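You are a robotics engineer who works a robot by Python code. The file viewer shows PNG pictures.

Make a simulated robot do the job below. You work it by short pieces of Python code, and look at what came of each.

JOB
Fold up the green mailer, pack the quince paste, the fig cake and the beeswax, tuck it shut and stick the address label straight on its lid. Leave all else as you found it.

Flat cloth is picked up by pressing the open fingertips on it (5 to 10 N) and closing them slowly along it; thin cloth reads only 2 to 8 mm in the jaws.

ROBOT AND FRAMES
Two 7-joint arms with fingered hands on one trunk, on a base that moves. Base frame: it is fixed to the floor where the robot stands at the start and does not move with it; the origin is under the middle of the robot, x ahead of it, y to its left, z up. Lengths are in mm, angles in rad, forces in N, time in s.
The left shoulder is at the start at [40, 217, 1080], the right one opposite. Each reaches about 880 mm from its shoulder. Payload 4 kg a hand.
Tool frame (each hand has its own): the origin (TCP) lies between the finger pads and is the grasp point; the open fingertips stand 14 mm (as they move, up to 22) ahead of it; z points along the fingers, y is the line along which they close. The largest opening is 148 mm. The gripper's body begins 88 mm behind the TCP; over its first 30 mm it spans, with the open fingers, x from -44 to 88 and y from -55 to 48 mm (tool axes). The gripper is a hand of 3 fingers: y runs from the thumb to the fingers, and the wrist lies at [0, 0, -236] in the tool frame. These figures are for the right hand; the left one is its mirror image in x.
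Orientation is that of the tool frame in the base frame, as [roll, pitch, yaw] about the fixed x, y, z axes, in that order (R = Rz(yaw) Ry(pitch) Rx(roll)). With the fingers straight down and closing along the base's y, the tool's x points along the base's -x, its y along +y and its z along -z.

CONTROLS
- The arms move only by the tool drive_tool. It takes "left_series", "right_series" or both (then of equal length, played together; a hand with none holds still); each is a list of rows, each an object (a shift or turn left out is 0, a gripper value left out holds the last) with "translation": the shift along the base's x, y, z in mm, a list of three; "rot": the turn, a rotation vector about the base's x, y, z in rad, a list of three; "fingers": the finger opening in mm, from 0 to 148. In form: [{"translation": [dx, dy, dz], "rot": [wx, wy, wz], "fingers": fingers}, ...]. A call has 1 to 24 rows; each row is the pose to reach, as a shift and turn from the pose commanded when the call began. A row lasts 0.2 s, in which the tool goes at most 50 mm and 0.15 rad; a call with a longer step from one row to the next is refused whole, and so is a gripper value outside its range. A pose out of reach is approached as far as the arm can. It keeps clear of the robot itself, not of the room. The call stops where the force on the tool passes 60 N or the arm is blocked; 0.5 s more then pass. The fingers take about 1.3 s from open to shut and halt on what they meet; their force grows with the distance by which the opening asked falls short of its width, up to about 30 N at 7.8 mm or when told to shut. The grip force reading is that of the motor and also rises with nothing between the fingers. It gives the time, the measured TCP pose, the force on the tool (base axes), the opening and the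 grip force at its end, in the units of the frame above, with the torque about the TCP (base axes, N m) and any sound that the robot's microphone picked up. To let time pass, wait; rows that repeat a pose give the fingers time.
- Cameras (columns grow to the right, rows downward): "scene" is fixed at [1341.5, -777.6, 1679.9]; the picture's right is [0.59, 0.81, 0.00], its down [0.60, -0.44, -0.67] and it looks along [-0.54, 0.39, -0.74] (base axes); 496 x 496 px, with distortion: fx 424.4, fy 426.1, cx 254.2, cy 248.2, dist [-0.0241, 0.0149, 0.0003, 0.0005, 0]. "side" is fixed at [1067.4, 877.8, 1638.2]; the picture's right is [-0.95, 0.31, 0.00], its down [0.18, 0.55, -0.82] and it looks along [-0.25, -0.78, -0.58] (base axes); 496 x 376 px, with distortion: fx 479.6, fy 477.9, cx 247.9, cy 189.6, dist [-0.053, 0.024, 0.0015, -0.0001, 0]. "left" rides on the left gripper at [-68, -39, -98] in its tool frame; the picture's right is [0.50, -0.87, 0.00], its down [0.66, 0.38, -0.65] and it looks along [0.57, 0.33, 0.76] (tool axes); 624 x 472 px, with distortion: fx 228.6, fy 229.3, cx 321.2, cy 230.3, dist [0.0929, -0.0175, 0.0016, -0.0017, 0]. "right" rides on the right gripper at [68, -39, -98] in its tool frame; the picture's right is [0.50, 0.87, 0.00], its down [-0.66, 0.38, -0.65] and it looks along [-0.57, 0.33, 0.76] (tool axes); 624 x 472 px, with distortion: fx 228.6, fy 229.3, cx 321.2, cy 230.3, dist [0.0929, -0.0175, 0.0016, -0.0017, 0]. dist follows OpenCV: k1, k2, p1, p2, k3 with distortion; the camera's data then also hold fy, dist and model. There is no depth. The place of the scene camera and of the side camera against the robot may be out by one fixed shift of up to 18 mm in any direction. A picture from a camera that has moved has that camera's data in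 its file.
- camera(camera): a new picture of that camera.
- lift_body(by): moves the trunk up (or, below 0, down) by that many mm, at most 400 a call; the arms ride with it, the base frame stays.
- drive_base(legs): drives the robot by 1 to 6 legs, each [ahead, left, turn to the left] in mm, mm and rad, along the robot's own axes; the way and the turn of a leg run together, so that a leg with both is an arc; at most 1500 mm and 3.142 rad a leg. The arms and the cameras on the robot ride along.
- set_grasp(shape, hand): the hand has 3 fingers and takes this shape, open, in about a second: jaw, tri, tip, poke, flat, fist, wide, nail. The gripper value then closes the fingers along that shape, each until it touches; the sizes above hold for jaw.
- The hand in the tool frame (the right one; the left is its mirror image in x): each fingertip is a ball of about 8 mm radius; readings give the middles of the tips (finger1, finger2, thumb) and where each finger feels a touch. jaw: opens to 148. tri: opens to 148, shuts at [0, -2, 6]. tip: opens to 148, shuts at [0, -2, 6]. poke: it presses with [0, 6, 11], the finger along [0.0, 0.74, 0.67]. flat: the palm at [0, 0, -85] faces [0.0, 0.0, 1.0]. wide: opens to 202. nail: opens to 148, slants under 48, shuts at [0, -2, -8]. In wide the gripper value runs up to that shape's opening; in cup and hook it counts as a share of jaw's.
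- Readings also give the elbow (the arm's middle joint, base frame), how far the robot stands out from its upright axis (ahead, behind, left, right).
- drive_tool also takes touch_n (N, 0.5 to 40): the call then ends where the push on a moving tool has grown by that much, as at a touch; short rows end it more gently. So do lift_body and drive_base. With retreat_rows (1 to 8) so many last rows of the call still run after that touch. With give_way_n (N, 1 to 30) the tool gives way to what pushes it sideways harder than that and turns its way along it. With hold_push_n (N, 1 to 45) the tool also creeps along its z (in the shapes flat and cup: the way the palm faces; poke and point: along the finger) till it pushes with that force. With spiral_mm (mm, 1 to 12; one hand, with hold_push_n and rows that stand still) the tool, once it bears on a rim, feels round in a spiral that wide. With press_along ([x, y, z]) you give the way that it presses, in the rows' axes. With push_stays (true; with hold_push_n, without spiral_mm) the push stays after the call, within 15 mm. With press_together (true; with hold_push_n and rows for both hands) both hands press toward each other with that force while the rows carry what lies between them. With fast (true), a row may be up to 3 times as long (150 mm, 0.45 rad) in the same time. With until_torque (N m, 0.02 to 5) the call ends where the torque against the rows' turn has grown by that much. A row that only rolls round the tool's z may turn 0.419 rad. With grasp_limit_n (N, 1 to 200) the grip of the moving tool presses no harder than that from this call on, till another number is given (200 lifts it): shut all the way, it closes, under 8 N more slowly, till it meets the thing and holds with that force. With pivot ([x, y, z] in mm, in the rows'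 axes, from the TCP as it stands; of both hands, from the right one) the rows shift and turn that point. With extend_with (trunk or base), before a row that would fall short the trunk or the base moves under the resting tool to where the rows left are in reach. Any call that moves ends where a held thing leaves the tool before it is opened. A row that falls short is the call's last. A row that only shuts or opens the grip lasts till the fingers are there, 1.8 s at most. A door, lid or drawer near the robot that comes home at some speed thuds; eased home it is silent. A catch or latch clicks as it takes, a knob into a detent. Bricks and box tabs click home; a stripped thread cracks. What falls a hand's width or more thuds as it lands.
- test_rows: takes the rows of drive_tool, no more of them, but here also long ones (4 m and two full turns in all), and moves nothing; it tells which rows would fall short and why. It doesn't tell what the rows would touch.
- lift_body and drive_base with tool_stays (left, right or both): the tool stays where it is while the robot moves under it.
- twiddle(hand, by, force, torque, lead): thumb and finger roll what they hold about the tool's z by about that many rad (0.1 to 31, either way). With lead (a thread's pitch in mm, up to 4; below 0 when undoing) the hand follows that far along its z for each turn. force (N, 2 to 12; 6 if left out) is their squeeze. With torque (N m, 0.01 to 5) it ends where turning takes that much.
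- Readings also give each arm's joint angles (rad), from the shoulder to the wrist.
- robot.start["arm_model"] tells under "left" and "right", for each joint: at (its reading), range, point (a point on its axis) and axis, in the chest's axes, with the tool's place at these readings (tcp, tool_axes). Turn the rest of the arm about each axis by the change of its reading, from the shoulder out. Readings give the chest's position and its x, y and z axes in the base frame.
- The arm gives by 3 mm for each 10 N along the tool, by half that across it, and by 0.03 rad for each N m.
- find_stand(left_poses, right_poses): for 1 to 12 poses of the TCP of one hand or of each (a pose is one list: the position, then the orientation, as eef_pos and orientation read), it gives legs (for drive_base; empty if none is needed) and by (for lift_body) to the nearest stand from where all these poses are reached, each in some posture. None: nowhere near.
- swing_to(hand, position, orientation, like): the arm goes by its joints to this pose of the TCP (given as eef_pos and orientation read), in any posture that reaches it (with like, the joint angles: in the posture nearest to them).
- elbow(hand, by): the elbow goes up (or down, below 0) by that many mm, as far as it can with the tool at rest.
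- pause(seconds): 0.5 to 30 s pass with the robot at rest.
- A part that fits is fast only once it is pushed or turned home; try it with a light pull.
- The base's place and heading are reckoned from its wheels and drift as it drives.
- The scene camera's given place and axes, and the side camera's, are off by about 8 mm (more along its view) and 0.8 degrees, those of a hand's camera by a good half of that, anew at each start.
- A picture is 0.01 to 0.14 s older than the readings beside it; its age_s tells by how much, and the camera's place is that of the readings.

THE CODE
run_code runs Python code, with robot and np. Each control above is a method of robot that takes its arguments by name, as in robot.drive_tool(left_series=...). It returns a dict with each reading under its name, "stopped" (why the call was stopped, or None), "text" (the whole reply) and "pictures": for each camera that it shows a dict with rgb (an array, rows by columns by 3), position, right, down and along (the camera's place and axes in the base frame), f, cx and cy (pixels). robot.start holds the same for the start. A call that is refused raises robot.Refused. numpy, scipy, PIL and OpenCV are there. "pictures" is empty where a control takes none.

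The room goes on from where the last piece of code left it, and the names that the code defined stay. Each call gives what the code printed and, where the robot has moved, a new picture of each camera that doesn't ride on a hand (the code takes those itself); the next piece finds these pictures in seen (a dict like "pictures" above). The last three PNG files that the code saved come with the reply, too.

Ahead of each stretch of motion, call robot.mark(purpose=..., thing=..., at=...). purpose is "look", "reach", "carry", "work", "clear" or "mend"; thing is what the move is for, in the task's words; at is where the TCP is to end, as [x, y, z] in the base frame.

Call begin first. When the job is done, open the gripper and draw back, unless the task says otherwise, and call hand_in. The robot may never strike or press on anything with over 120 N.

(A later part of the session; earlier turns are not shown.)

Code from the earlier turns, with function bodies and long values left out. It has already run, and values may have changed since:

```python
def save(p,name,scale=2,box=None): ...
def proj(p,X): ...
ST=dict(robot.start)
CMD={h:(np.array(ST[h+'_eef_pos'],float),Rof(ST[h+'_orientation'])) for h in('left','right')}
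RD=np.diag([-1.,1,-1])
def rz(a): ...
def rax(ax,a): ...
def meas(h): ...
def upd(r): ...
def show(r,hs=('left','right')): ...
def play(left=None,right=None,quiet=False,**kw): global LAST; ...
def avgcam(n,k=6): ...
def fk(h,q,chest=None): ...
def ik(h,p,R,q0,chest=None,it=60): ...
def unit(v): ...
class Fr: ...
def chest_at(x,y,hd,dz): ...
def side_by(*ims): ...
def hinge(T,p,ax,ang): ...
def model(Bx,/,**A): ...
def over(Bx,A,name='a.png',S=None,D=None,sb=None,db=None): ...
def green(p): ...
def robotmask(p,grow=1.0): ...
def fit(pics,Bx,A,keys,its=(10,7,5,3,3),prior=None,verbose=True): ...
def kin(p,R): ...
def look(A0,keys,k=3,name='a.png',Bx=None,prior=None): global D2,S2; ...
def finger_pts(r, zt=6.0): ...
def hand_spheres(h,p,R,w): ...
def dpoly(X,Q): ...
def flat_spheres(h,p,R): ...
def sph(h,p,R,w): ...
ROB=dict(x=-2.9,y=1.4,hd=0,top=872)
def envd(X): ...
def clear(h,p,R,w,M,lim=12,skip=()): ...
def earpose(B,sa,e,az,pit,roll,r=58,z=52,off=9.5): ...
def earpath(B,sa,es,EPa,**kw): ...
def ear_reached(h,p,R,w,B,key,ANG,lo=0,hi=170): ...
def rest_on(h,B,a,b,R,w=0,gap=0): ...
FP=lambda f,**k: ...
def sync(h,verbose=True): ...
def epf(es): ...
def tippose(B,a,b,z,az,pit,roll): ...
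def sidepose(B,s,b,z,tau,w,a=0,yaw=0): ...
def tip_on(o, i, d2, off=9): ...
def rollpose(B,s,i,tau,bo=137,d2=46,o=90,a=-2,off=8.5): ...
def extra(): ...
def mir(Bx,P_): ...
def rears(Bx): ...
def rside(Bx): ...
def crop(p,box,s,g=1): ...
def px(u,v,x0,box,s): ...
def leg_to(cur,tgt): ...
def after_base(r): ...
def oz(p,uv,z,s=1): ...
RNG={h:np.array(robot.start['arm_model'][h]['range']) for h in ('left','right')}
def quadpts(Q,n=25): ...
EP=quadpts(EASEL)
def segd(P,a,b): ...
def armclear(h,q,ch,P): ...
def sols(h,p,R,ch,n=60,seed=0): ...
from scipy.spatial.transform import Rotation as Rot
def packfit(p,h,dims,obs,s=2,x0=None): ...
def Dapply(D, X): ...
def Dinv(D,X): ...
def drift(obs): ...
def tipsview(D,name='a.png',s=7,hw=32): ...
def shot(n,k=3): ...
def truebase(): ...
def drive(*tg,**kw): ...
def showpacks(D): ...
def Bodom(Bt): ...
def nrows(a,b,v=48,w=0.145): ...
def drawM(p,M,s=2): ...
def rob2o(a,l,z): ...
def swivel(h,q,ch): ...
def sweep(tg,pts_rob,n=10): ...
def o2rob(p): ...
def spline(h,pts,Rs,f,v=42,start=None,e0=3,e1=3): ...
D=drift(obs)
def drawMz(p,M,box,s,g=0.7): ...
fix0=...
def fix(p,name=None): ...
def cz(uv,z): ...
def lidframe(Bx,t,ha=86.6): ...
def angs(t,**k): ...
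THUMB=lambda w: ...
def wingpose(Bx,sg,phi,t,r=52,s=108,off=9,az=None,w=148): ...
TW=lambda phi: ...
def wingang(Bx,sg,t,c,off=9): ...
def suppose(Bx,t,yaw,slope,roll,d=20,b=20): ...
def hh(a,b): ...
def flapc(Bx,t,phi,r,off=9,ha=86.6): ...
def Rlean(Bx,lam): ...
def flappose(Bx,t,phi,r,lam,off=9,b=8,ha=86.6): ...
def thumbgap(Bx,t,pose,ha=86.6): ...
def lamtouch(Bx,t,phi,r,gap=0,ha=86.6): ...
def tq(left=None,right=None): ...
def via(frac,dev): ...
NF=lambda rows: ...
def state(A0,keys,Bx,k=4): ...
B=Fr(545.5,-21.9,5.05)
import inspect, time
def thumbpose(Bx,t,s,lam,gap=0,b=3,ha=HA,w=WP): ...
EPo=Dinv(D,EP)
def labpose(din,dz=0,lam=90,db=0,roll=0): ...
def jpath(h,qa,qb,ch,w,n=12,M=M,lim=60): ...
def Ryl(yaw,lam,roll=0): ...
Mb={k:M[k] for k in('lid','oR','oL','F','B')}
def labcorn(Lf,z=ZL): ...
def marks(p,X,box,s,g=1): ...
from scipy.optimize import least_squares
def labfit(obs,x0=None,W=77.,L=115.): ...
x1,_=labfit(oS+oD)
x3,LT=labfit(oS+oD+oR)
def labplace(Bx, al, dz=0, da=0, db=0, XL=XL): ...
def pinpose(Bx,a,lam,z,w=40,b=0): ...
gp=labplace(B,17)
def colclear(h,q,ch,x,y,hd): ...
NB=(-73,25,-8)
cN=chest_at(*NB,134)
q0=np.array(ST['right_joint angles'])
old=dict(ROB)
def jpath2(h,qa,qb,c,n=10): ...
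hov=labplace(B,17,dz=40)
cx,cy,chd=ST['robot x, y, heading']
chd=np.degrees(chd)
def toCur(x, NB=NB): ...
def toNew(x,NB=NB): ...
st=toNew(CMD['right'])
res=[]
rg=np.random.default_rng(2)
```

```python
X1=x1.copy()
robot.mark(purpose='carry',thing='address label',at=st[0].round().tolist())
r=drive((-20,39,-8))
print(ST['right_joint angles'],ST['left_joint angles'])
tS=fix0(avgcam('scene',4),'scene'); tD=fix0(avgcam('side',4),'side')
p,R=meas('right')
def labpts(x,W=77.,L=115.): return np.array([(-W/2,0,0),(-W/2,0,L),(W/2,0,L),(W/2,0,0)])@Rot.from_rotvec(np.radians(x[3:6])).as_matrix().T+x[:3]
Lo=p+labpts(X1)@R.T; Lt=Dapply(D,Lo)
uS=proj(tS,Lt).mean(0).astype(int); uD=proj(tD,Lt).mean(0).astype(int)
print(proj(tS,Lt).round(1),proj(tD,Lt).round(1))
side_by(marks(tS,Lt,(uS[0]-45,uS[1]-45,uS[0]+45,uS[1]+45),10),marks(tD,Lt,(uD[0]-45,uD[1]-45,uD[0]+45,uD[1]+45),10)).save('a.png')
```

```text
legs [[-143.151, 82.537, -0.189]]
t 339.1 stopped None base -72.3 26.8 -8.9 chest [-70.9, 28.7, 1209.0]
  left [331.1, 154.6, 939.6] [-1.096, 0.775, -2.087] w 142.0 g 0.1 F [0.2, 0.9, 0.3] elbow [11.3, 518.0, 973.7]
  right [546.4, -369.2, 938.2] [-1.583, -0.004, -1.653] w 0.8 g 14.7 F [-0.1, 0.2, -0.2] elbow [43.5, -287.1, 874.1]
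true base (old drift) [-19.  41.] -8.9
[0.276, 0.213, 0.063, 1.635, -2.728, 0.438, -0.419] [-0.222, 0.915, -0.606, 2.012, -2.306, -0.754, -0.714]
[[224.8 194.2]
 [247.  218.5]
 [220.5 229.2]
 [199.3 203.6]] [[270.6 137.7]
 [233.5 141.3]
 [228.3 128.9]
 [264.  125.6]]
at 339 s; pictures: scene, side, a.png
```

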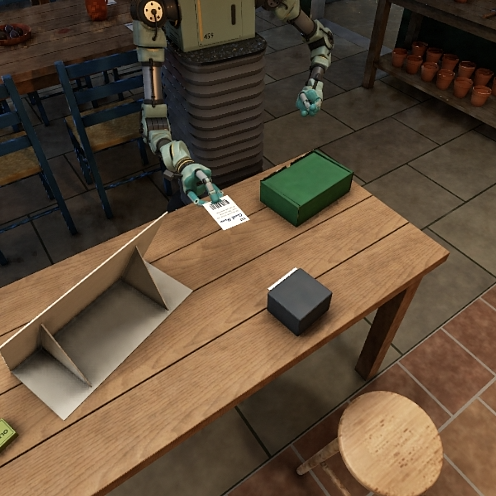

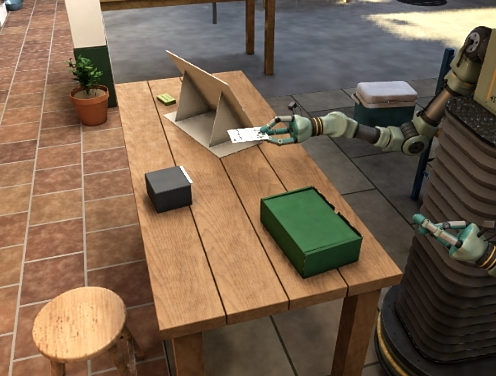

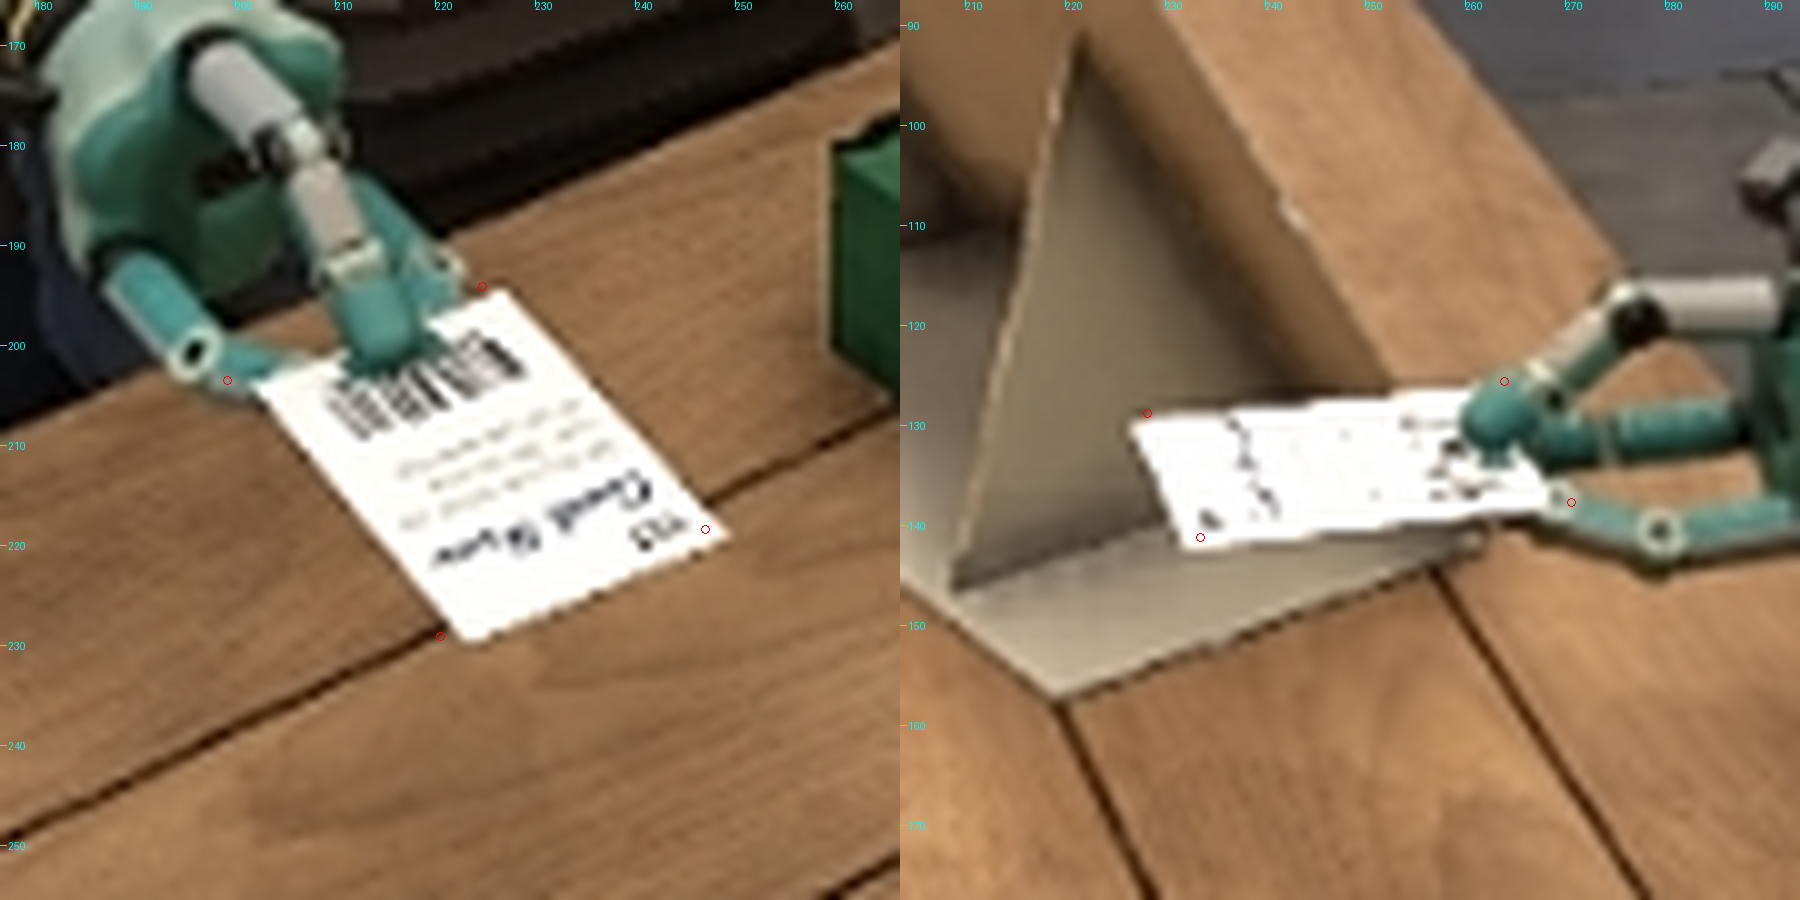

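```python
obs=[(tS,Lo[0],(226.7,194.3)),(tS,Lo[1],(249.8,219.2)),(tS,Lo[2],(223,230)),(tS,Lo[3],(201.3,204)),(tD,Lo[1],(231.8,142.5)),(tD,Lo[2],(226.3,129.8)),(tD,Lo[0],(268.8,138.7))]
Dold=list(D); Dn=drift(obs)
c=ST['robot x, y, heading'][:2]
f=least_squares(lambda x:np.concatenate([np.ravel(proj(p_,Dapply([*x,Dold[2],*c],[X])))-uv for p_,X,uv in obs]),[0,0.]); print(f.x,f.fun.round(1))
D=[*f.x,Dold[2],*c]
Bt=Dapply(Dold,[B.c])[0]; Bo=Dinv(D,[Bt])[0]; print(B.c,Bo)
B=Fr(Bo[0],Bo[1],B.ang); EPo=Dinv(D,EP)
Bn,An=look(angs(91.5,tuck=90),['x','y','ang','B'],Bx=B)
print(Bn.c,Bn.ang,An['B'])
print(CMD['left'], ST['left_joint angles'])
```

```text
drift [57.42 14.34  0.24] res [ 0.3  0.6 -0.2 -0.   0.2  0.   0.3  0.4  0.1 -0.3  0.4 -0.1  0.3 -0.2]
[59.108 17.311] [ 0.4  0.6 -0.3  0.   0.1  0.   0.3  0.3  0.1 -0.4  0.4 -0.1  0.3 -0.2]
[545.5 -21.9 781.7] [539.403 -25.332 781.7  ]
n 524 med 0.44 {'x': '540.5±0.3', 'y': '-25.9±0.4', 'ang': '5.2±0.2', 'B': '90.5±0.8'}
[540.534 -25.931 781.7  ] 5.17315487998617 90.48876469516597
(array([331.1, 154.6, 939.6]), array([[-0.353,  0.705,  0.616],
       [-0.621,  0.316, -0.717],
       [-0.7  , -0.635,  0.327]])) [-0.222, 0.915, -0.606, 2.012, -2.306, -0.754, -0.714]
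at 339 s; pictures: a.png
```

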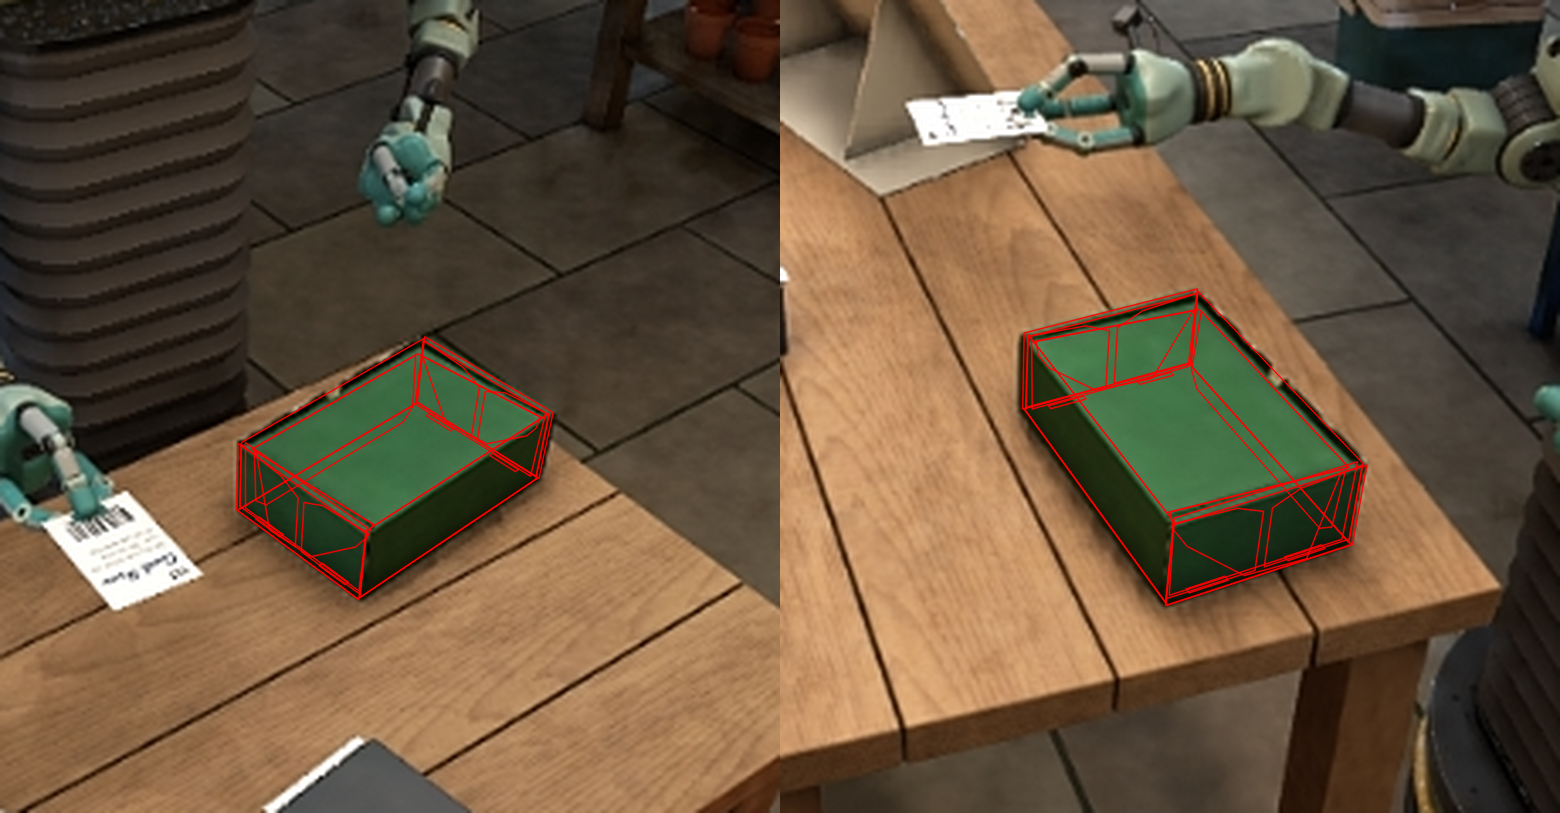

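```python
B=Fr(540.2,-25.8,5.15); M=model(B,**angs(91.5,tuck=90)); Mb={k:M[k] for k in('lid','oR','oL','F','B')}
SB=shot('scene',8); DB=shot('side',8)
side_by(crop(SB,(252,140,362,235),9,g=.7),crop(DB,(252,178,370,285),8,g=.7)).save('c.png')
hov=labplace(B,17,dz=35)
ch=(np.array(ST['chest position']),np.array(ST['chest axes']).T)
q1,e1,e2=ik('right',hov[0],hov[1],[0.85,0.3,-1.45,1.94,0.2,-1.6,-1.3],ch); print(q1.round(2),e1)
q0=np.array(ST['right_joint angles']); NB=(ROB['x'],ROB['y'],ROB['hd'])
print(min(hh((*CMD['left'],'flat'),(*fk('right',q0*(1-u)+q1*u,ch)[:2],0)) for u in np.linspace(0,1,12)))
robot.mark(purpose='carry',thing='address label',at=hov[0].round().tolist())
try:
    r=robot.swing_to(hand='right',position=hov[0].tolist(),orientation=Rot.from_matrix(hov[1]).as_euler('xyz').tolist(),like=q1.tolist())
    upd(r); sync('right'); show(r,('right',)); print(ST['right_joint angles'],ST['right_elbow'])
except robot.Refused as e: print('refused',e)
pr=shot('right'); save(pr,'b.png',2)
```

```text
[ 0.87  0.33 -1.43  1.93  0.18 -1.58 -1.29] 0.0035091656115958745
132
refused it found no way there; nothing moved
at 339 s; pictures: scene, side, c.png, b.png
```

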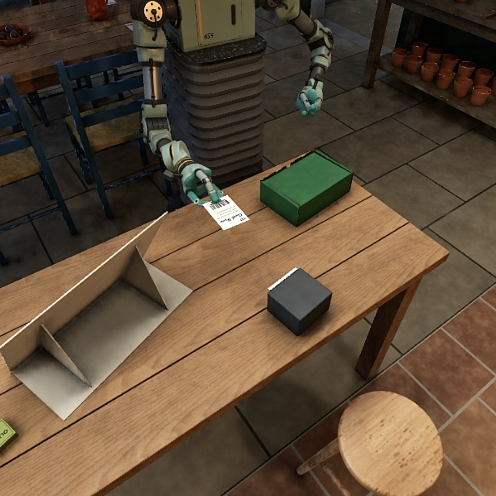

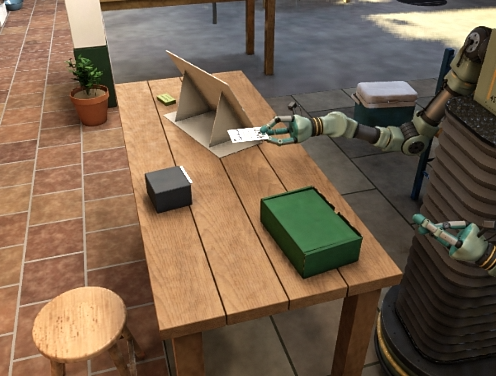

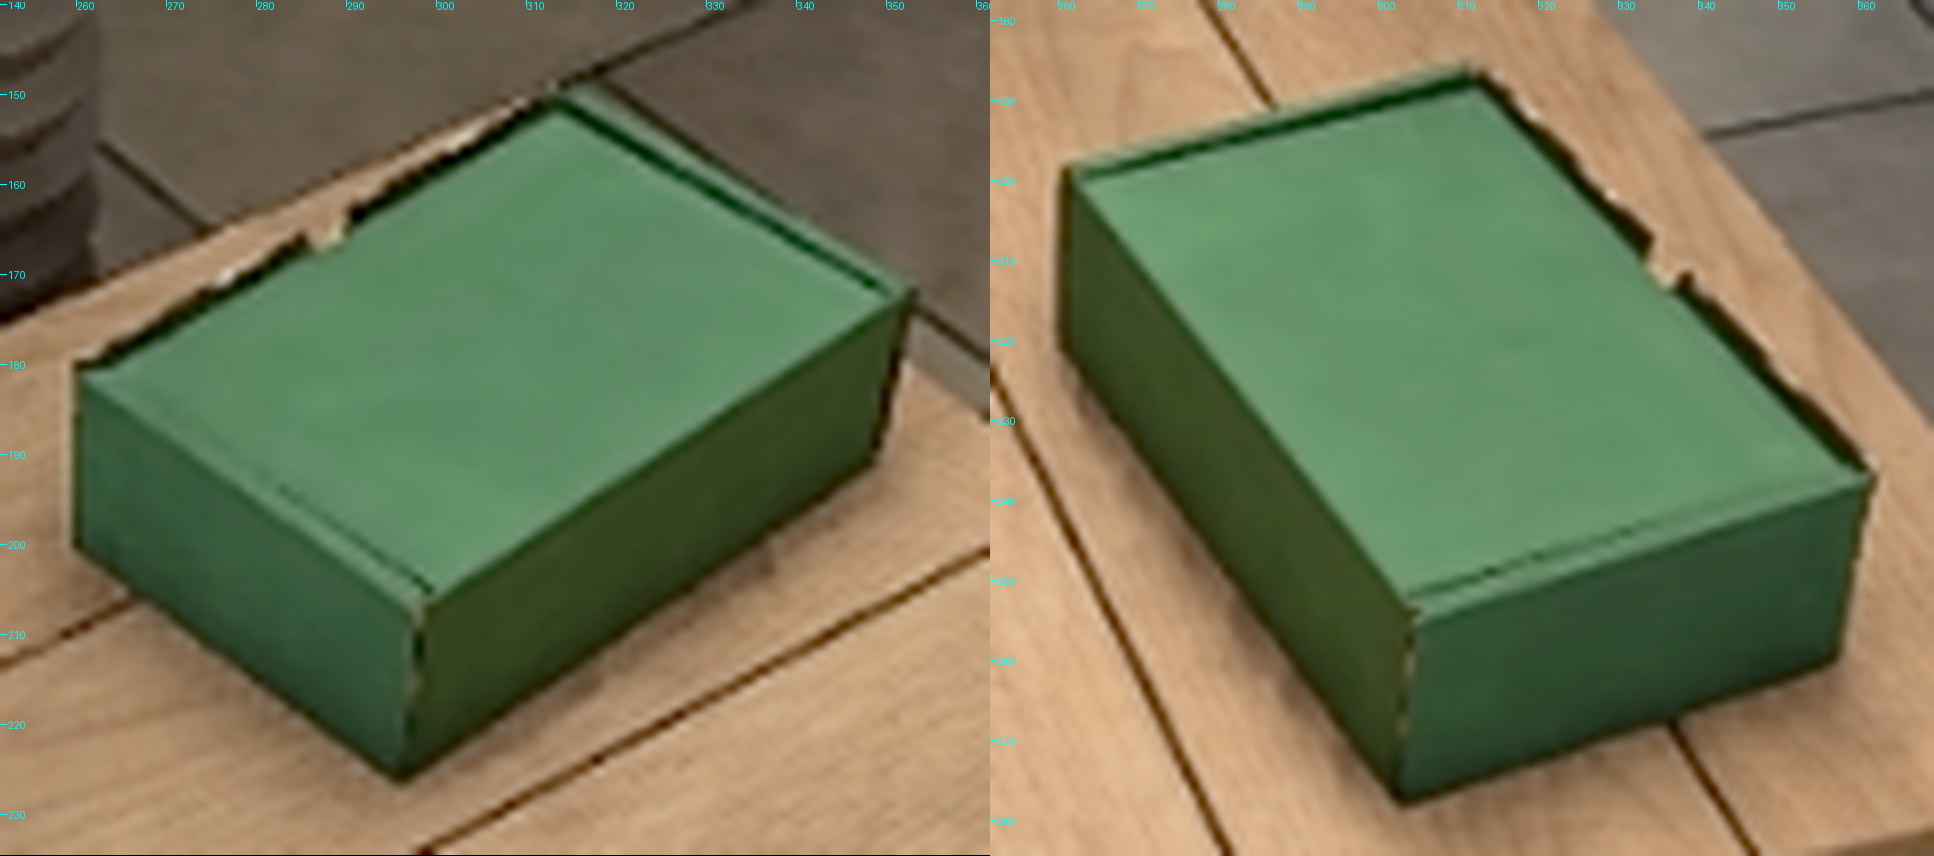

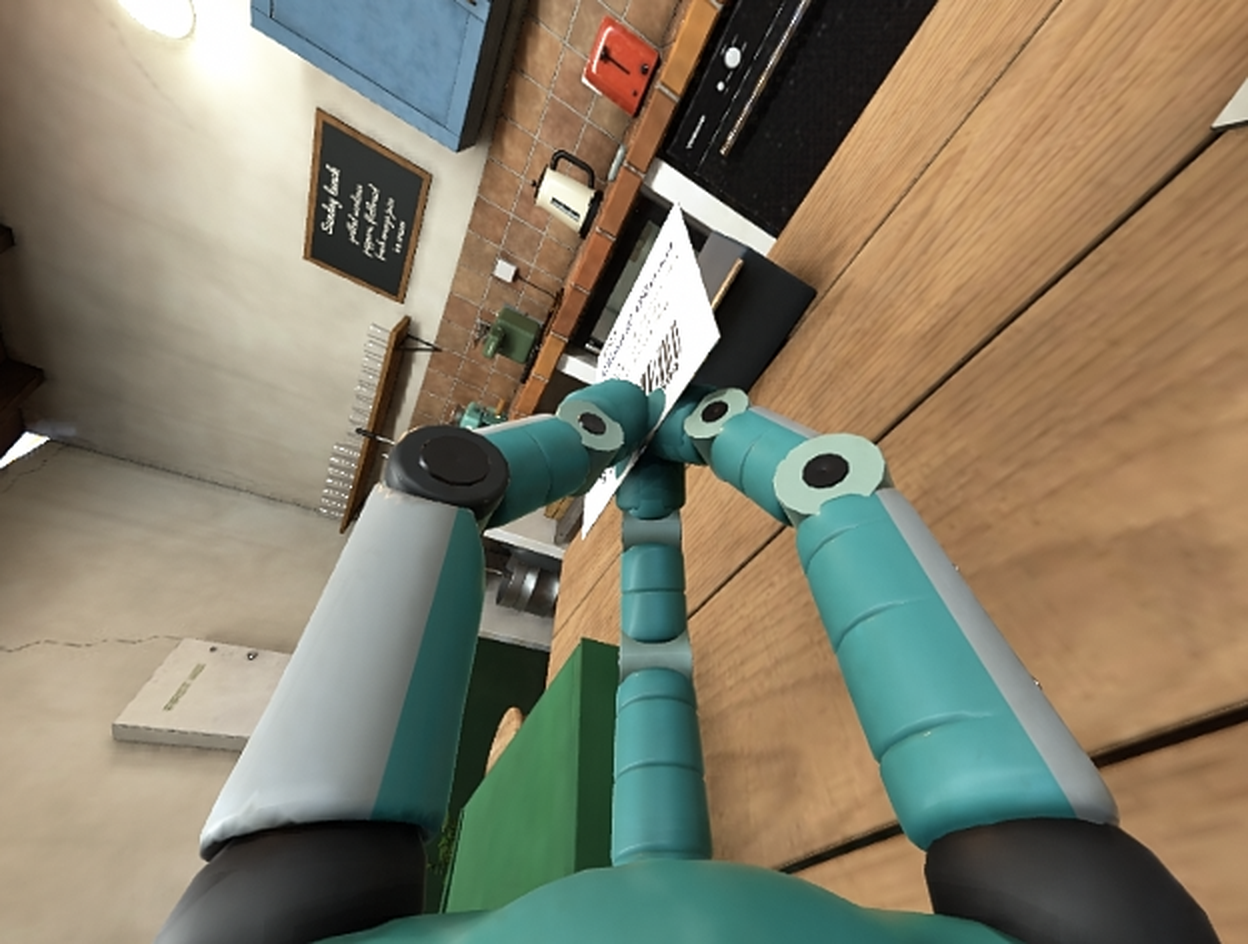

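```python
sync('right')
gp=labplace(B,17)
def mk(y1,l1,r1,y2,l2,r2,*w):
    R1=Ryl(y1,l1,r1); R2=Ryl(y2,l2,r2)
    P=[np.array(w_)+236*R[:,2] for w_,R in((w[:3],R1),(w[3:],R2))]
    return spline('right',P+[hov[0]],[R1,R2,hov[1]],0,v=44,e0=2,e1=2)
lo=np.array([0,90,-10,-5,85,-10,340,-310,900,315,-190,950.]); hi=np.array([30,120,25,22,118,25,400,-250,980,380,-140,1010.])
rg=np.random.default_rng(3); Z=[]; OK=[]
t0=time.time()
for i in range(260):
    z=rg.uniform(lo,hi); rows=mk(*z)
    if len(rows)>22: continue
    try: s=tq(None,rows+[(*gp,0)])
    except Exception as e: s='fall short '+str(e)
    Z.append(z); OK.append('fall short' not in s)
    if time.time()-t0>100: break
Z=np.array(Z); OK=np.array(OK); print(OK.sum(),len(OK))
print(Z[OK].mean(0).round(1)); print(((Z[OK].mean(0)-Z.mean(0))/Z.std(0)).round(2))
```

```text
right commanded minus measured [-0.5  0.4 -0.3]
41 199
[  20.3  106.1    8.8    6.4  104.4   11.2  373.8 -277.4  944.8  347.1 -164.5  975.3]
[ 0.53  0.22  0.2  -0.32  0.48  0.35  0.13  0.19  0.17 -0.1   0.13 -0.19]
at 339 s; pictures: scene, side
```

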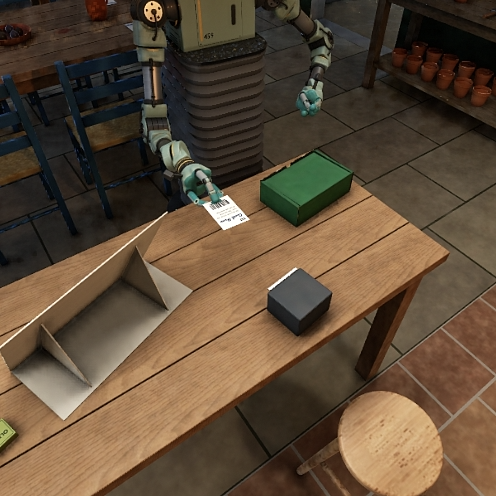

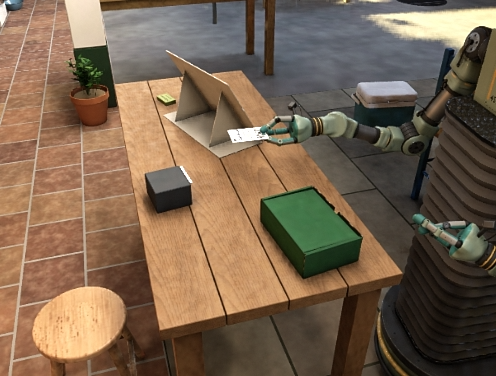

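```python
mu=Z[OK].mean(0); sd=Z[OK].std(0)
def okp(z,extra=True):
    rows=mk(*z)
    if len(rows)>22: return False
    try: return 'fall short' not in tq(None,rows+[(*gp,0)])
    except Exception as e: return False
for it in range(3):
    Zs=mu+sd*rg.normal(size=(70,12)); o=np.array([okp(z) for z in Zs]); mu=Zs[o].mean(0); sd=Zs[o].std(0)*.85; print(o.mean(),mu.round(1),okp(mu))
Zs=mu+np.r_[[2]*6,[5]*6]*rg.normal(size=(20,12)); print(np.mean([okp(z) for z in Zs]))
rows=mk(*mu)
for x in rows: print(x[0].round(),x[1][:,2].round(2),clear('right',x[0],x[1],0,Mb,45),(x[0]+LT@x[1].T)[:,2].min().round(),hh((*CMD['left'],'flat'),x))
```

```text
0.2571428571428571 [  21.5  109.3    6.8    6.8  112.4   15.9  373.2 -274.4  950.3  348.4 -171.2  971. ] False
0.6142857142857143 [  22.4  111.     5.9    6.3  111.9   18.9  375.  -269.7  952.3  345.2 -170.9  968.6] False
0.8142857142857143 [  22.7  110.5    4.6    5.2  112.7   19.3  375.4 -270.5  952.   346.3 -171.6  967.9] True
1.0
[ 549. -352.  945.] [ 1.   -0.05  0.01] {} 948.0 417
[ 554. -321.  959.] [1.   0.02 0.05] {} 962.0 402
[ 559. -278.  978.] [0.99 0.12 0.11] {} 981.0 382
[ 564. -240.  995.] [0.96 0.21 0.17] {} 997.0 362
[ 566. -208. 1010.] [0.92 0.31 0.23] {} 1012.0 343
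[ 568. -181. 1024.] [0.87 0.39 0.3 ] {} 1025.0 330
[ 568. -160. 1036.] [0.82 0.45 0.35] {} 1037.0 319
[ 566. -146. 1049.] [0.86 0.35 0.37] {} 1046.0 296
[ 562. -134. 1058.] [0.89 0.24 0.38] {} 1052.0 269
[ 557. -121. 1058.] [0.92 0.19 0.33] {} 1052.0 246
[ 551. -107. 1052.] [0.95 0.19 0.23] {} 1047.0 237
[ 542.  -93. 1040.] [0.98 0.18 0.12] {} 1037.0 226
[ 532.  -78. 1021.] [0.99 0.17 0.01] {} 1020.0 206
[521. -64. 996.] [ 0.98  0.15 -0.11] {} 987.0 183
[508. -49. 964.] [ 0.97  0.12 -0.21] {} 945.0 158
[499. -39. 939.] [ 0.95  0.1  -0.28] {} 914.0 140
[494. -34. 926.] [ 0.94  0.09 -0.32] {'F:f1': 45} 897.0 132
at 339 s; pictures: scene, side
```

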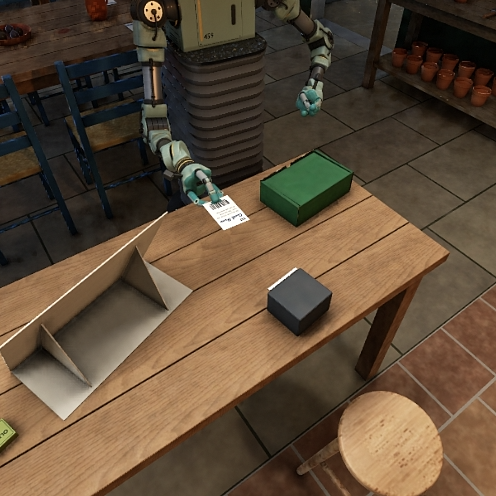

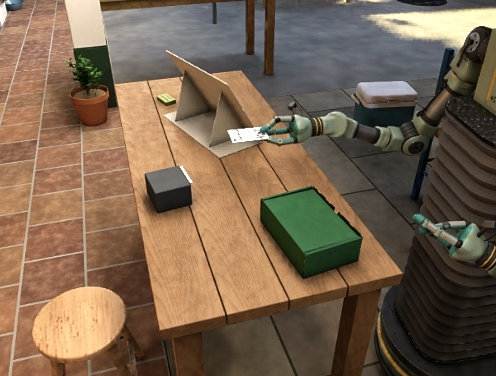

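```python
robot.mark(purpose='carry',thing='address label',at=hov[0].round().tolist())
r=play(right=rows)
print(r['text'][:200]); print(ST['right_joint angles'],ST['right_elbow'],ST['chest position'], (meas('right')[0]-hov[0]).round(1), np.degrees(Rot.from_matrix(meas('right')[1]@hov[1].T).as_rotvec()).round(2))
pr=shot('right'); save(pr,'b.png',2)
ps=shot('scene',6); pd=shot('side',6)
p,R=meas('right'); Lo=p+labpts(X1)@R.T
side_by(marks(ps,Lo,(252,120,362,235),8),marks(pd,Lo,(252,165,370,285),8)).save('a.png')
```

```text
t 343.8 stopped: None
  right pos [494.9, -33.6, 926.3] ori [-1.895, 0.031, -1.492] F [0.2, 0.4, 0.3] T [-0.02, -0.01, -0.03] w 0.8 g 15.8
  > right_touch: [-, -, [-0.3, -3.8, 5.0]]
time_s: 343.8
left_eef_pos: [330.6, 156.1, 940.5]
left_orientation: [-1.094, 0.773, -2.084]
left_wrist_force: [0.5, -0.3, -0.4]
left_ft_torque: [0.02, -0.01, 0.05]
left_width: 142.0
left_grip_force: 0
[0.565, 0.222, -1.031, 1.941, 0.059, -1.436, -1.749] [128.0, -276.5, 912.7] [-71.9, 30.3, 1209.5] [1.  0.7 0.4] [ 0.12  0.08 -0.21]
at 344 s; pictures: scene, side, b.png, a.png
```

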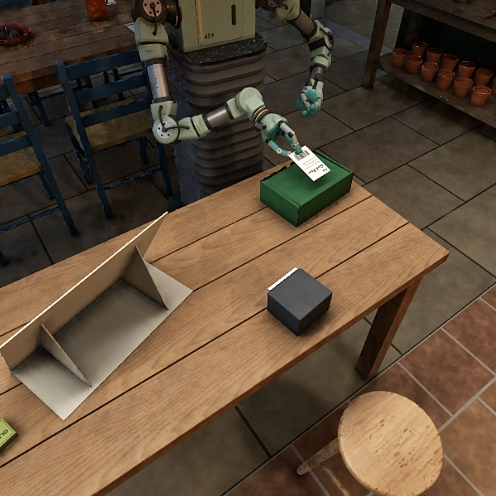

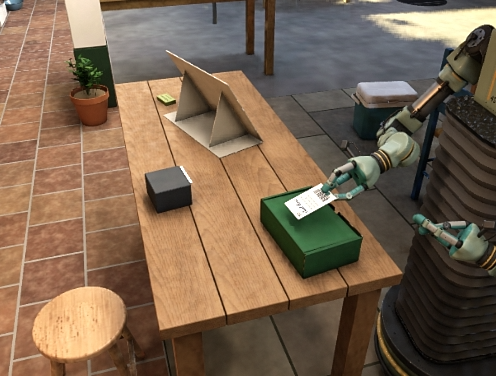

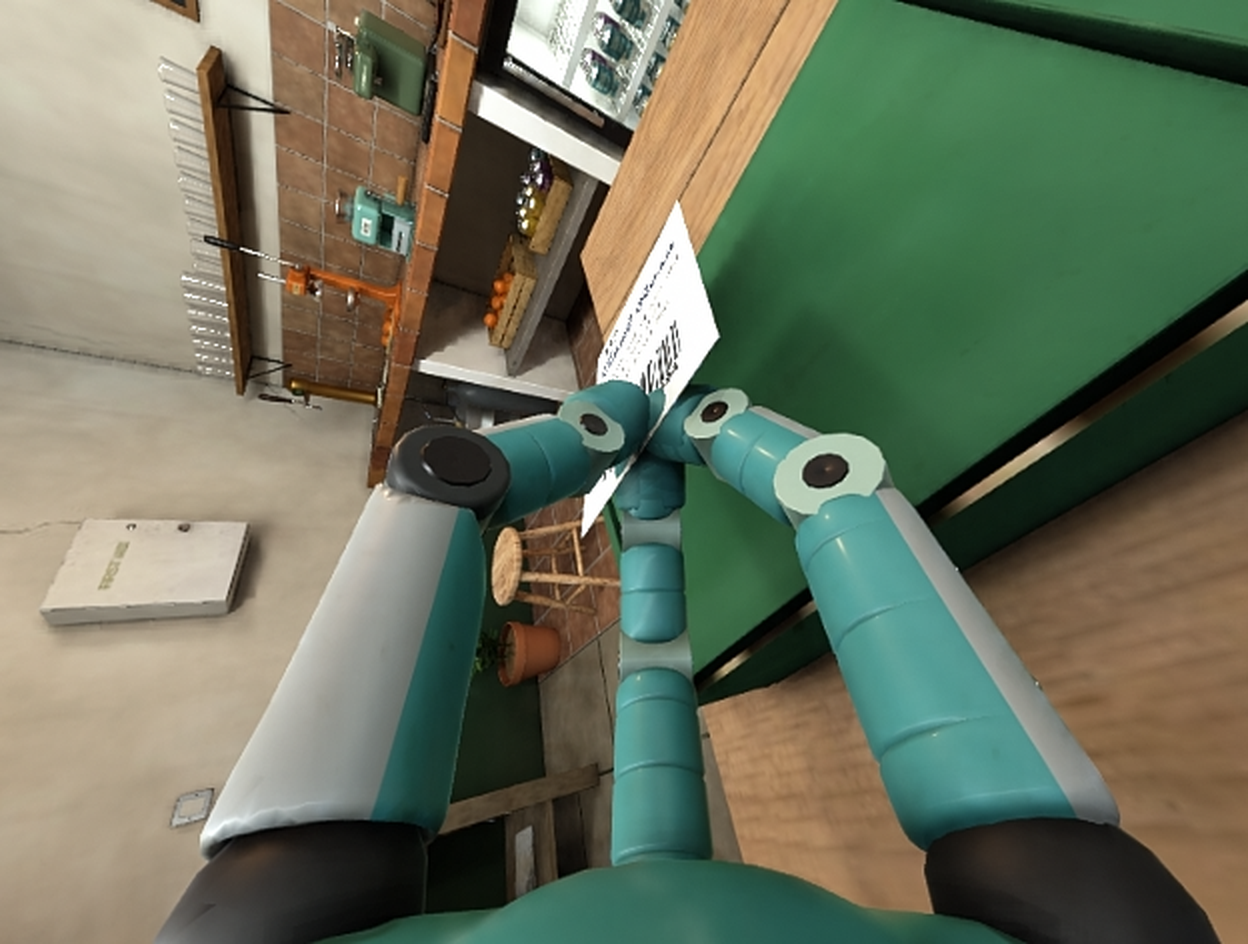

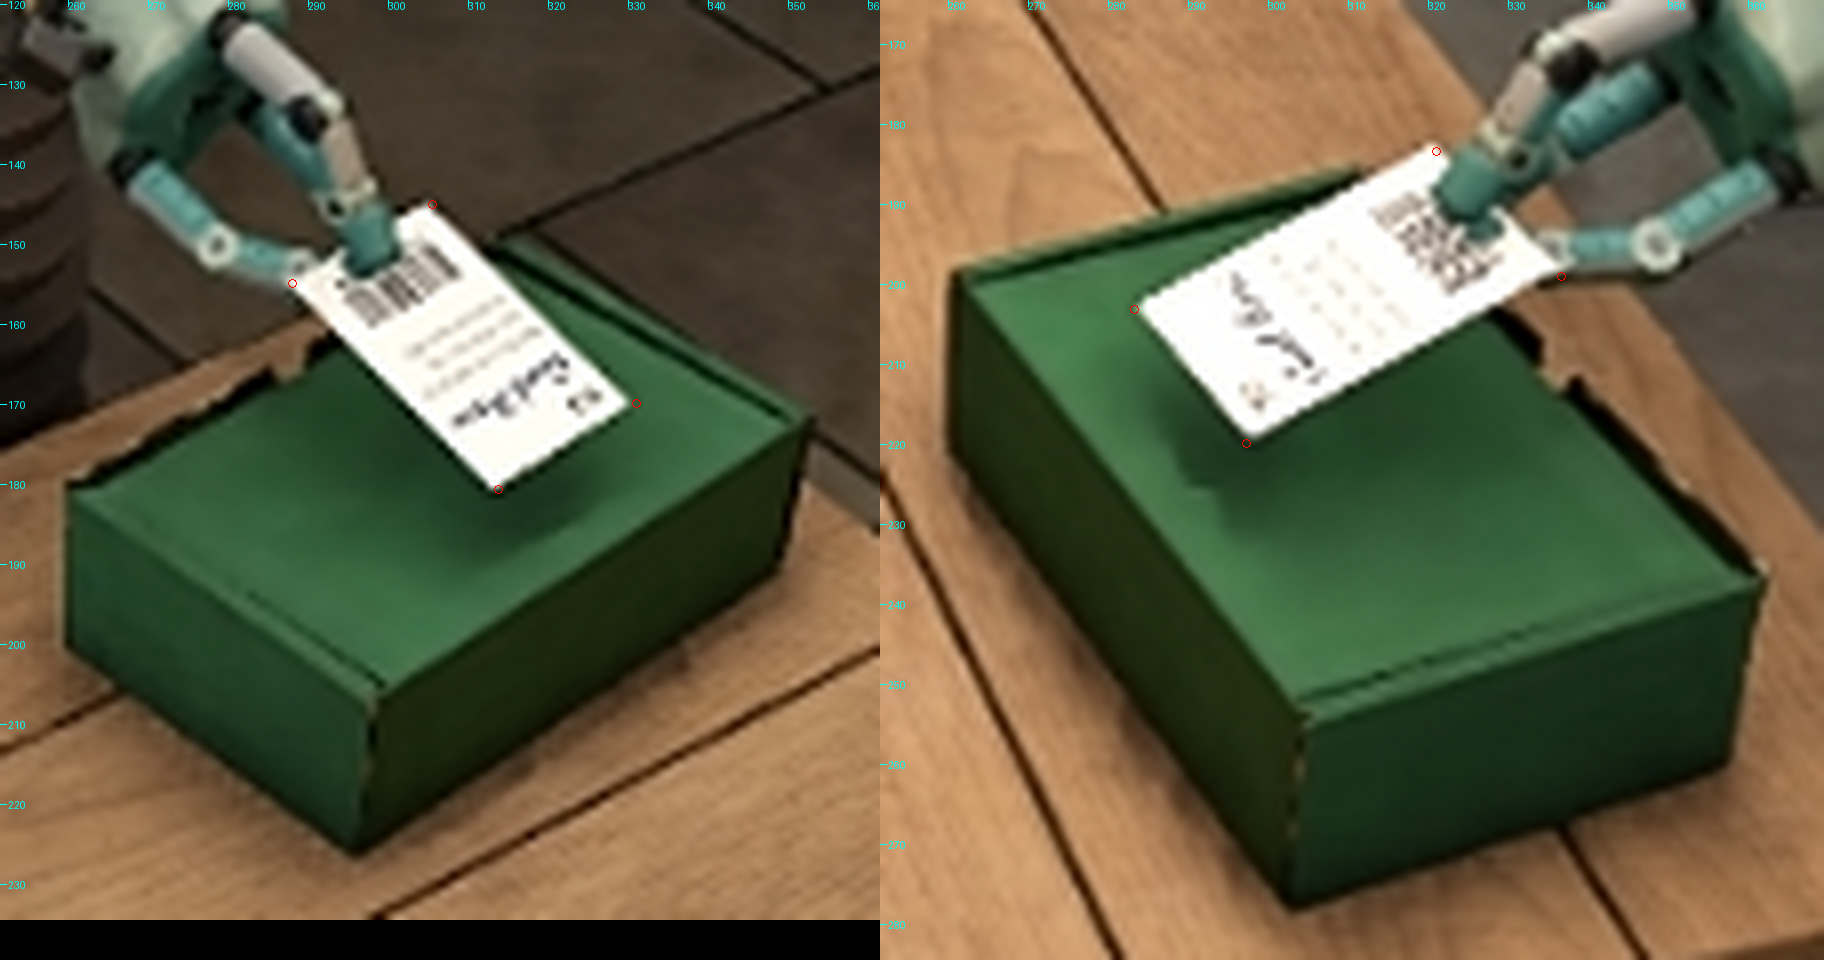

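```python
from scipy.ndimage import map_coordinates, gaussian_filter
def edgepts(p,A,Bq,ts,sign,chan,rng=2.5):
    im=chan(p['rgb'].astype(float)); X=A[None]*(1-ts[:,None])+Bq[None]*ts[:,None]; uv=proj(p,X); d=unit(uv[-1]-uv[0]); n=np.array([-d[1],d[0]]); out=[]
    s=np.arange(-rng,rng+.01,.1)
    for u in uv:
        P=u+s[:,None]*n; v=map_coordinates(im,[P[:,1],P[:,0]],order=3,mode='nearest'); g=np.gradient(v); g=np.abs(g) if sign==0 else sign*g
        k=g.argmax(); w=np.clip(g-0.5*g[k],0,None); w[np.abs(s-s[k])>1.2]=0; out.append(u+n*(w@s/w.sum()))
    return np.array(out)
def linedist(p,A,Bq,uv):
    # pixel distance of uv from the projected 3D line
    X=np.linspace(A-.2*(Bq-A),Bq+.2*(Bq-A),30); U=proj(p,X); out=[]
    for q in uv:
        k=np.clip(np.linalg.norm(U-q,axis=1).argmin(),0,28); d=unit(U[k+1]-U[k]); out.append(d[0]*(q-U[k])[1]-d[1]*(q-U[k])[0])
    return np.array(out)
def labW(x): # in box frame: centre a,b,z, yaw,pitch(+ far end down),roll, W,L
    Rm=rz(x[3])@rax([0,1,0],x[4])@rax([1,0,0],x[5]); W,L=x[6],x[7]
    return B.c+(np.array([(-L/2,W/2,0),(L/2,W/2,0),(L/2,-W/2,0),(-L/2,-W/2,0)])@Rm.T+x[:3])@B.R.T
def fitlab(pics,x0,segs=None,iters=2):
    x=np.array(x0,float); red=lambda im:im[...,0]
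    for it in range(iters):
        C=labW(x); E=[]
        for ip,p in enumerate(pics):
            for i in range(4):
                ts=np.linspace(.06,.94,14) if segs is None or (ip,i) not in segs else np.array(segs[(ip,i)])
                if len(ts): E.append((p,i,edgepts(p,C[i],C[(i+1)%4],ts,0,red)))
        f=lambda x:np.concatenate([linedist(p,labW(x)[i],labW(x)[(i+1)%4],uv) for p,i,uv in E])
        s=least_squares(f,x,loss='soft_l1',f_scale=.3); x=s.x
    print('label a,b,z,yaw,pitch,roll,W,L',x.round(2),'med',np.median(np.abs(s.fun)).round(2)); return x
near=[.05,.1,.15,.2,.8,.85,.9,.95]
xl=fitlab([ps,pd],[6,0,132,0,17,0,77,115],{(0,3):near,(1,3):near})
print(((labW(xl)-B.c)@B.R).round(1))
# lid hinge edge and lid front edge, from the clear pictures
grn=lambda im:im[...,1]
def fitline(pics,A,Bq,ts,free):
    A=np.array(A,float); Bq=np.array(Bq,float); W=lambda v:B.c+B.R@v
    E=[edgepts(p,W(A),W(Bq),ts,0,grn,2) for p in pics]
    def ends(x): a=A.copy(); b=Bq.copy(); a[free]+=x[:2]; b[free]+=x[2:]; return a,b
    s=least_squares(lambda x:np.concatenate([linedist(p,W(ends(x)[0]),W(ends(x)[1]),e) for p,e in zip(pics,E)]),np.zeros(4),loss='soft_l1',f_scale=.3)
    a,b=ends(s.x); print(a.round(1),b.round(1),'med',np.median(np.abs(s.fun)).round(2)); return a,b
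tt=np.linspace(.05,.95,30)
fitline([SB,DB],(82,-110,79),(82,110,79),tt,[0,2]); fitline([SB,DB],(-75,-110,75),(-75,110,75),tt,[0,2])
fitline([SB,DB],(81,-122,0),(81,122,0),tt,[0,2])
side_by(marks(SB,[B.p(a,b,z) for a,z in((82,79),(-75,75)) for b in(-112,0,112)],(252,140,362,235),8,.7),marks(DB,[B.p(a,b,z) for a,z in((82,79),(-75,75)) for b in(-112,0,112)],(252,178,370,285),8,.7)).save('c.png')
```

```text
label a,b,z,yaw,pitch,roll,W,L [  3.64  -0.62 131.26   0.65  17.39   0.13  77.27 114.28] med 0.05
[[-51.3  37.4 148.4]
 [ 57.8  38.6 114.3]
 [ 58.6 -38.6 114.1]
 [-50.5 -39.9 148.2]]
[  81.7 -110.    75.2] [ 79.5 110.   73.7] med 0.03
[ -35.2 -110.   126. ] [-36.6 110.  123.8] med 0.32
[  85.4 -122.    -0.9] [ 79.2 122.   -9.7] med 0.05
at 344 s; pictures: c.png
```

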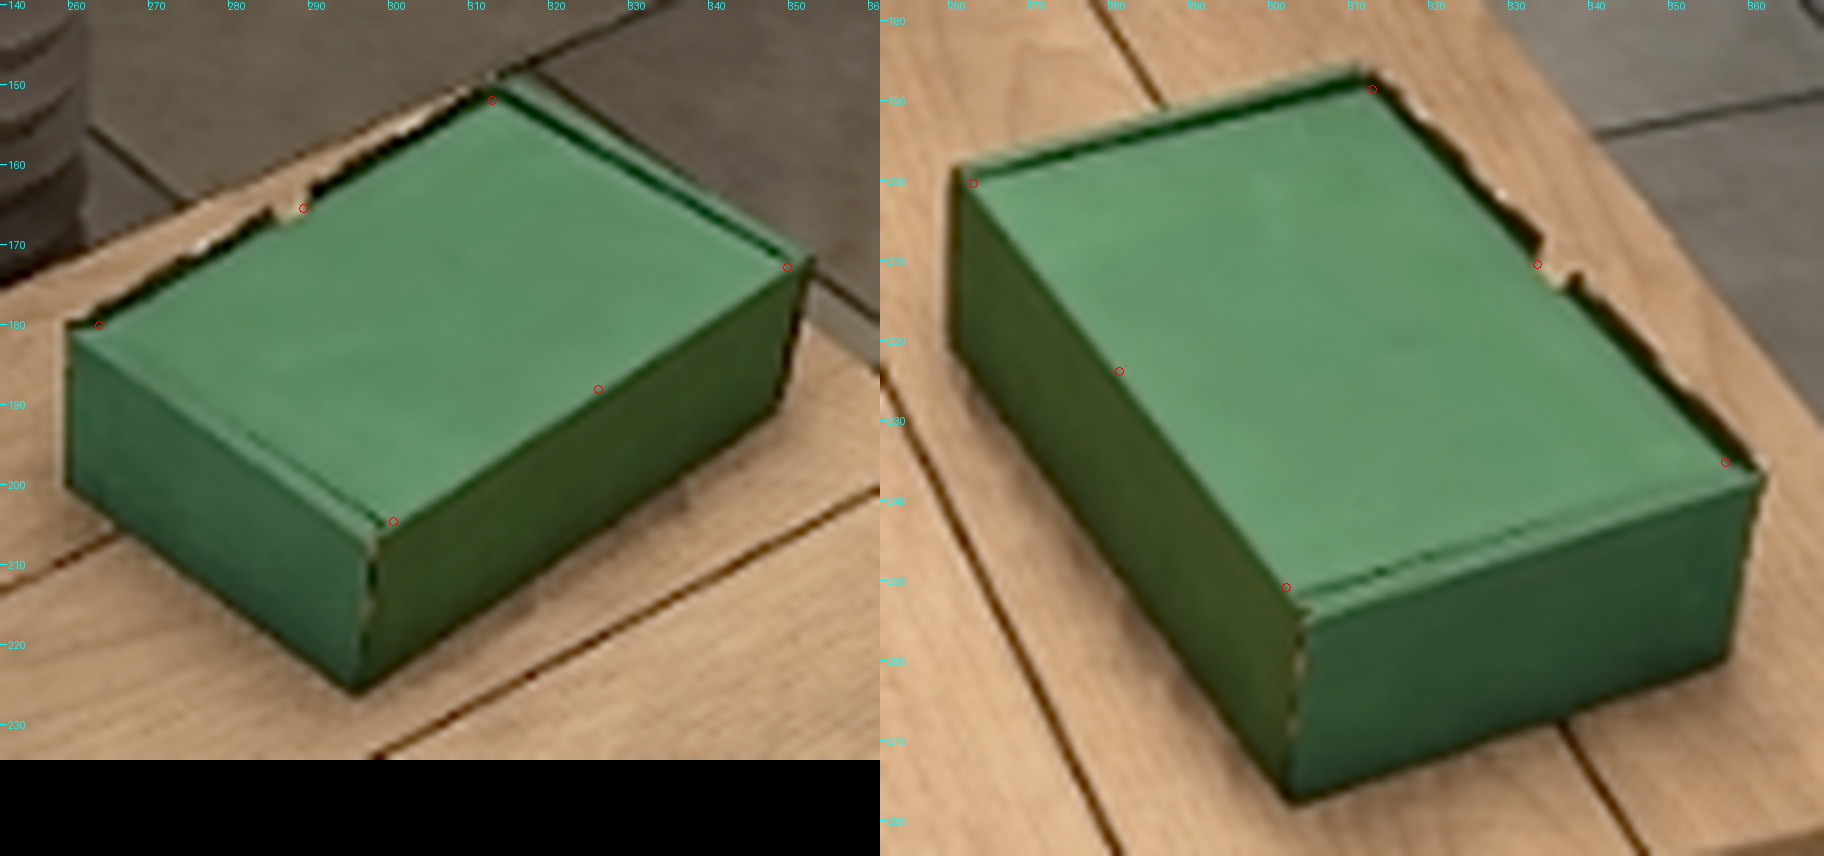

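```python
ch=(np.array(ST['chest position']),np.array(ST['chest axes']).T)
print(np.round(RNG['left'],2).tolist(), ST['left_joint angles'])
for name,R in [('fingers front',Rlean(B,20)),('fingers back',Rlean(B,0)@rz(180)),('thumb right, lean left',B.R@rax([1,0,0],-35)@RD),('thumb left',B.R@rax([1,0,0],-35)@RD@rz(180))]:
    p=B.p(49,0,100)-R@np.array([0,15,6.])
    print(name,'turn',round(np.degrees(Rot.from_matrix(R@CMD['left'][1].T).magnitude())),'z',R[:,2].round(2),'y',R[:,1].round(2))
    S_=[q for q in sols('left',p,R,ch,40) if 0<fk('left',q,ch)[2][3][1]-200 and -60<swivel('left',q,ch)<40]
    for q in S_[::max(1,len(S_)//5)]: print('   ',q.round(2),round(swivel('left',q,ch)))
```

```text
[[-1.15, 2.97], [-0.4, 2.57], [-2.57, 2.57], [0.03, 2.51], [-2.86, 2.86], [-2.86, 2.86], [-3.0, 3.0]] [-0.223, 0.915, -0.604, 2.016, -2.306, -0.75, -0.717]
fingers front turn 120 z [ 0.34  0.03 -0.94] y [-0.94 -0.08 -0.34]
fingers back turn 126 z [ 0.  0. -1.] y [1.   0.09 0.  ]
thumb right, lean left turn 86 z [ 0.05 -0.57 -0.82] y [-0.07  0.82 -0.57]
    [ 1.3   0.29 -1.4   0.87  2.13 -1.25  2.58] -11
    [ 1.22  0.27 -1.17  0.87  1.97 -1.38  2.64] -23
    [ 1.34  0.3  -1.49  0.87 -1.6   1.2  -1.25] -6
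    [ 1.2   0.26 -1.11  0.87 -2.01  1.41 -1.3 ] -27
    [ 1.15  0.23 -0.93  0.87 -2.2   1.52 -1.35] -37
    [ 1.08  0.17 -0.7   0.87 -2.46  1.66 -1.44] -50
thumb left turn 154 z [ 0.05 -0.57 -0.82] y [ 0.07 -0.82  0.57]
    [ 1.51  0.32 -2.03  0.9   2.67 -0.93 -0.88] 24
    [ 1.46  0.33 -1.9   0.9  -1.12  0.98  1.81] 17
    [ 1.03  0.2  -0.64  0.9  -2.51  1.69  1.65] -53
at 344 s; pictures: none, as the robot has not moved
```

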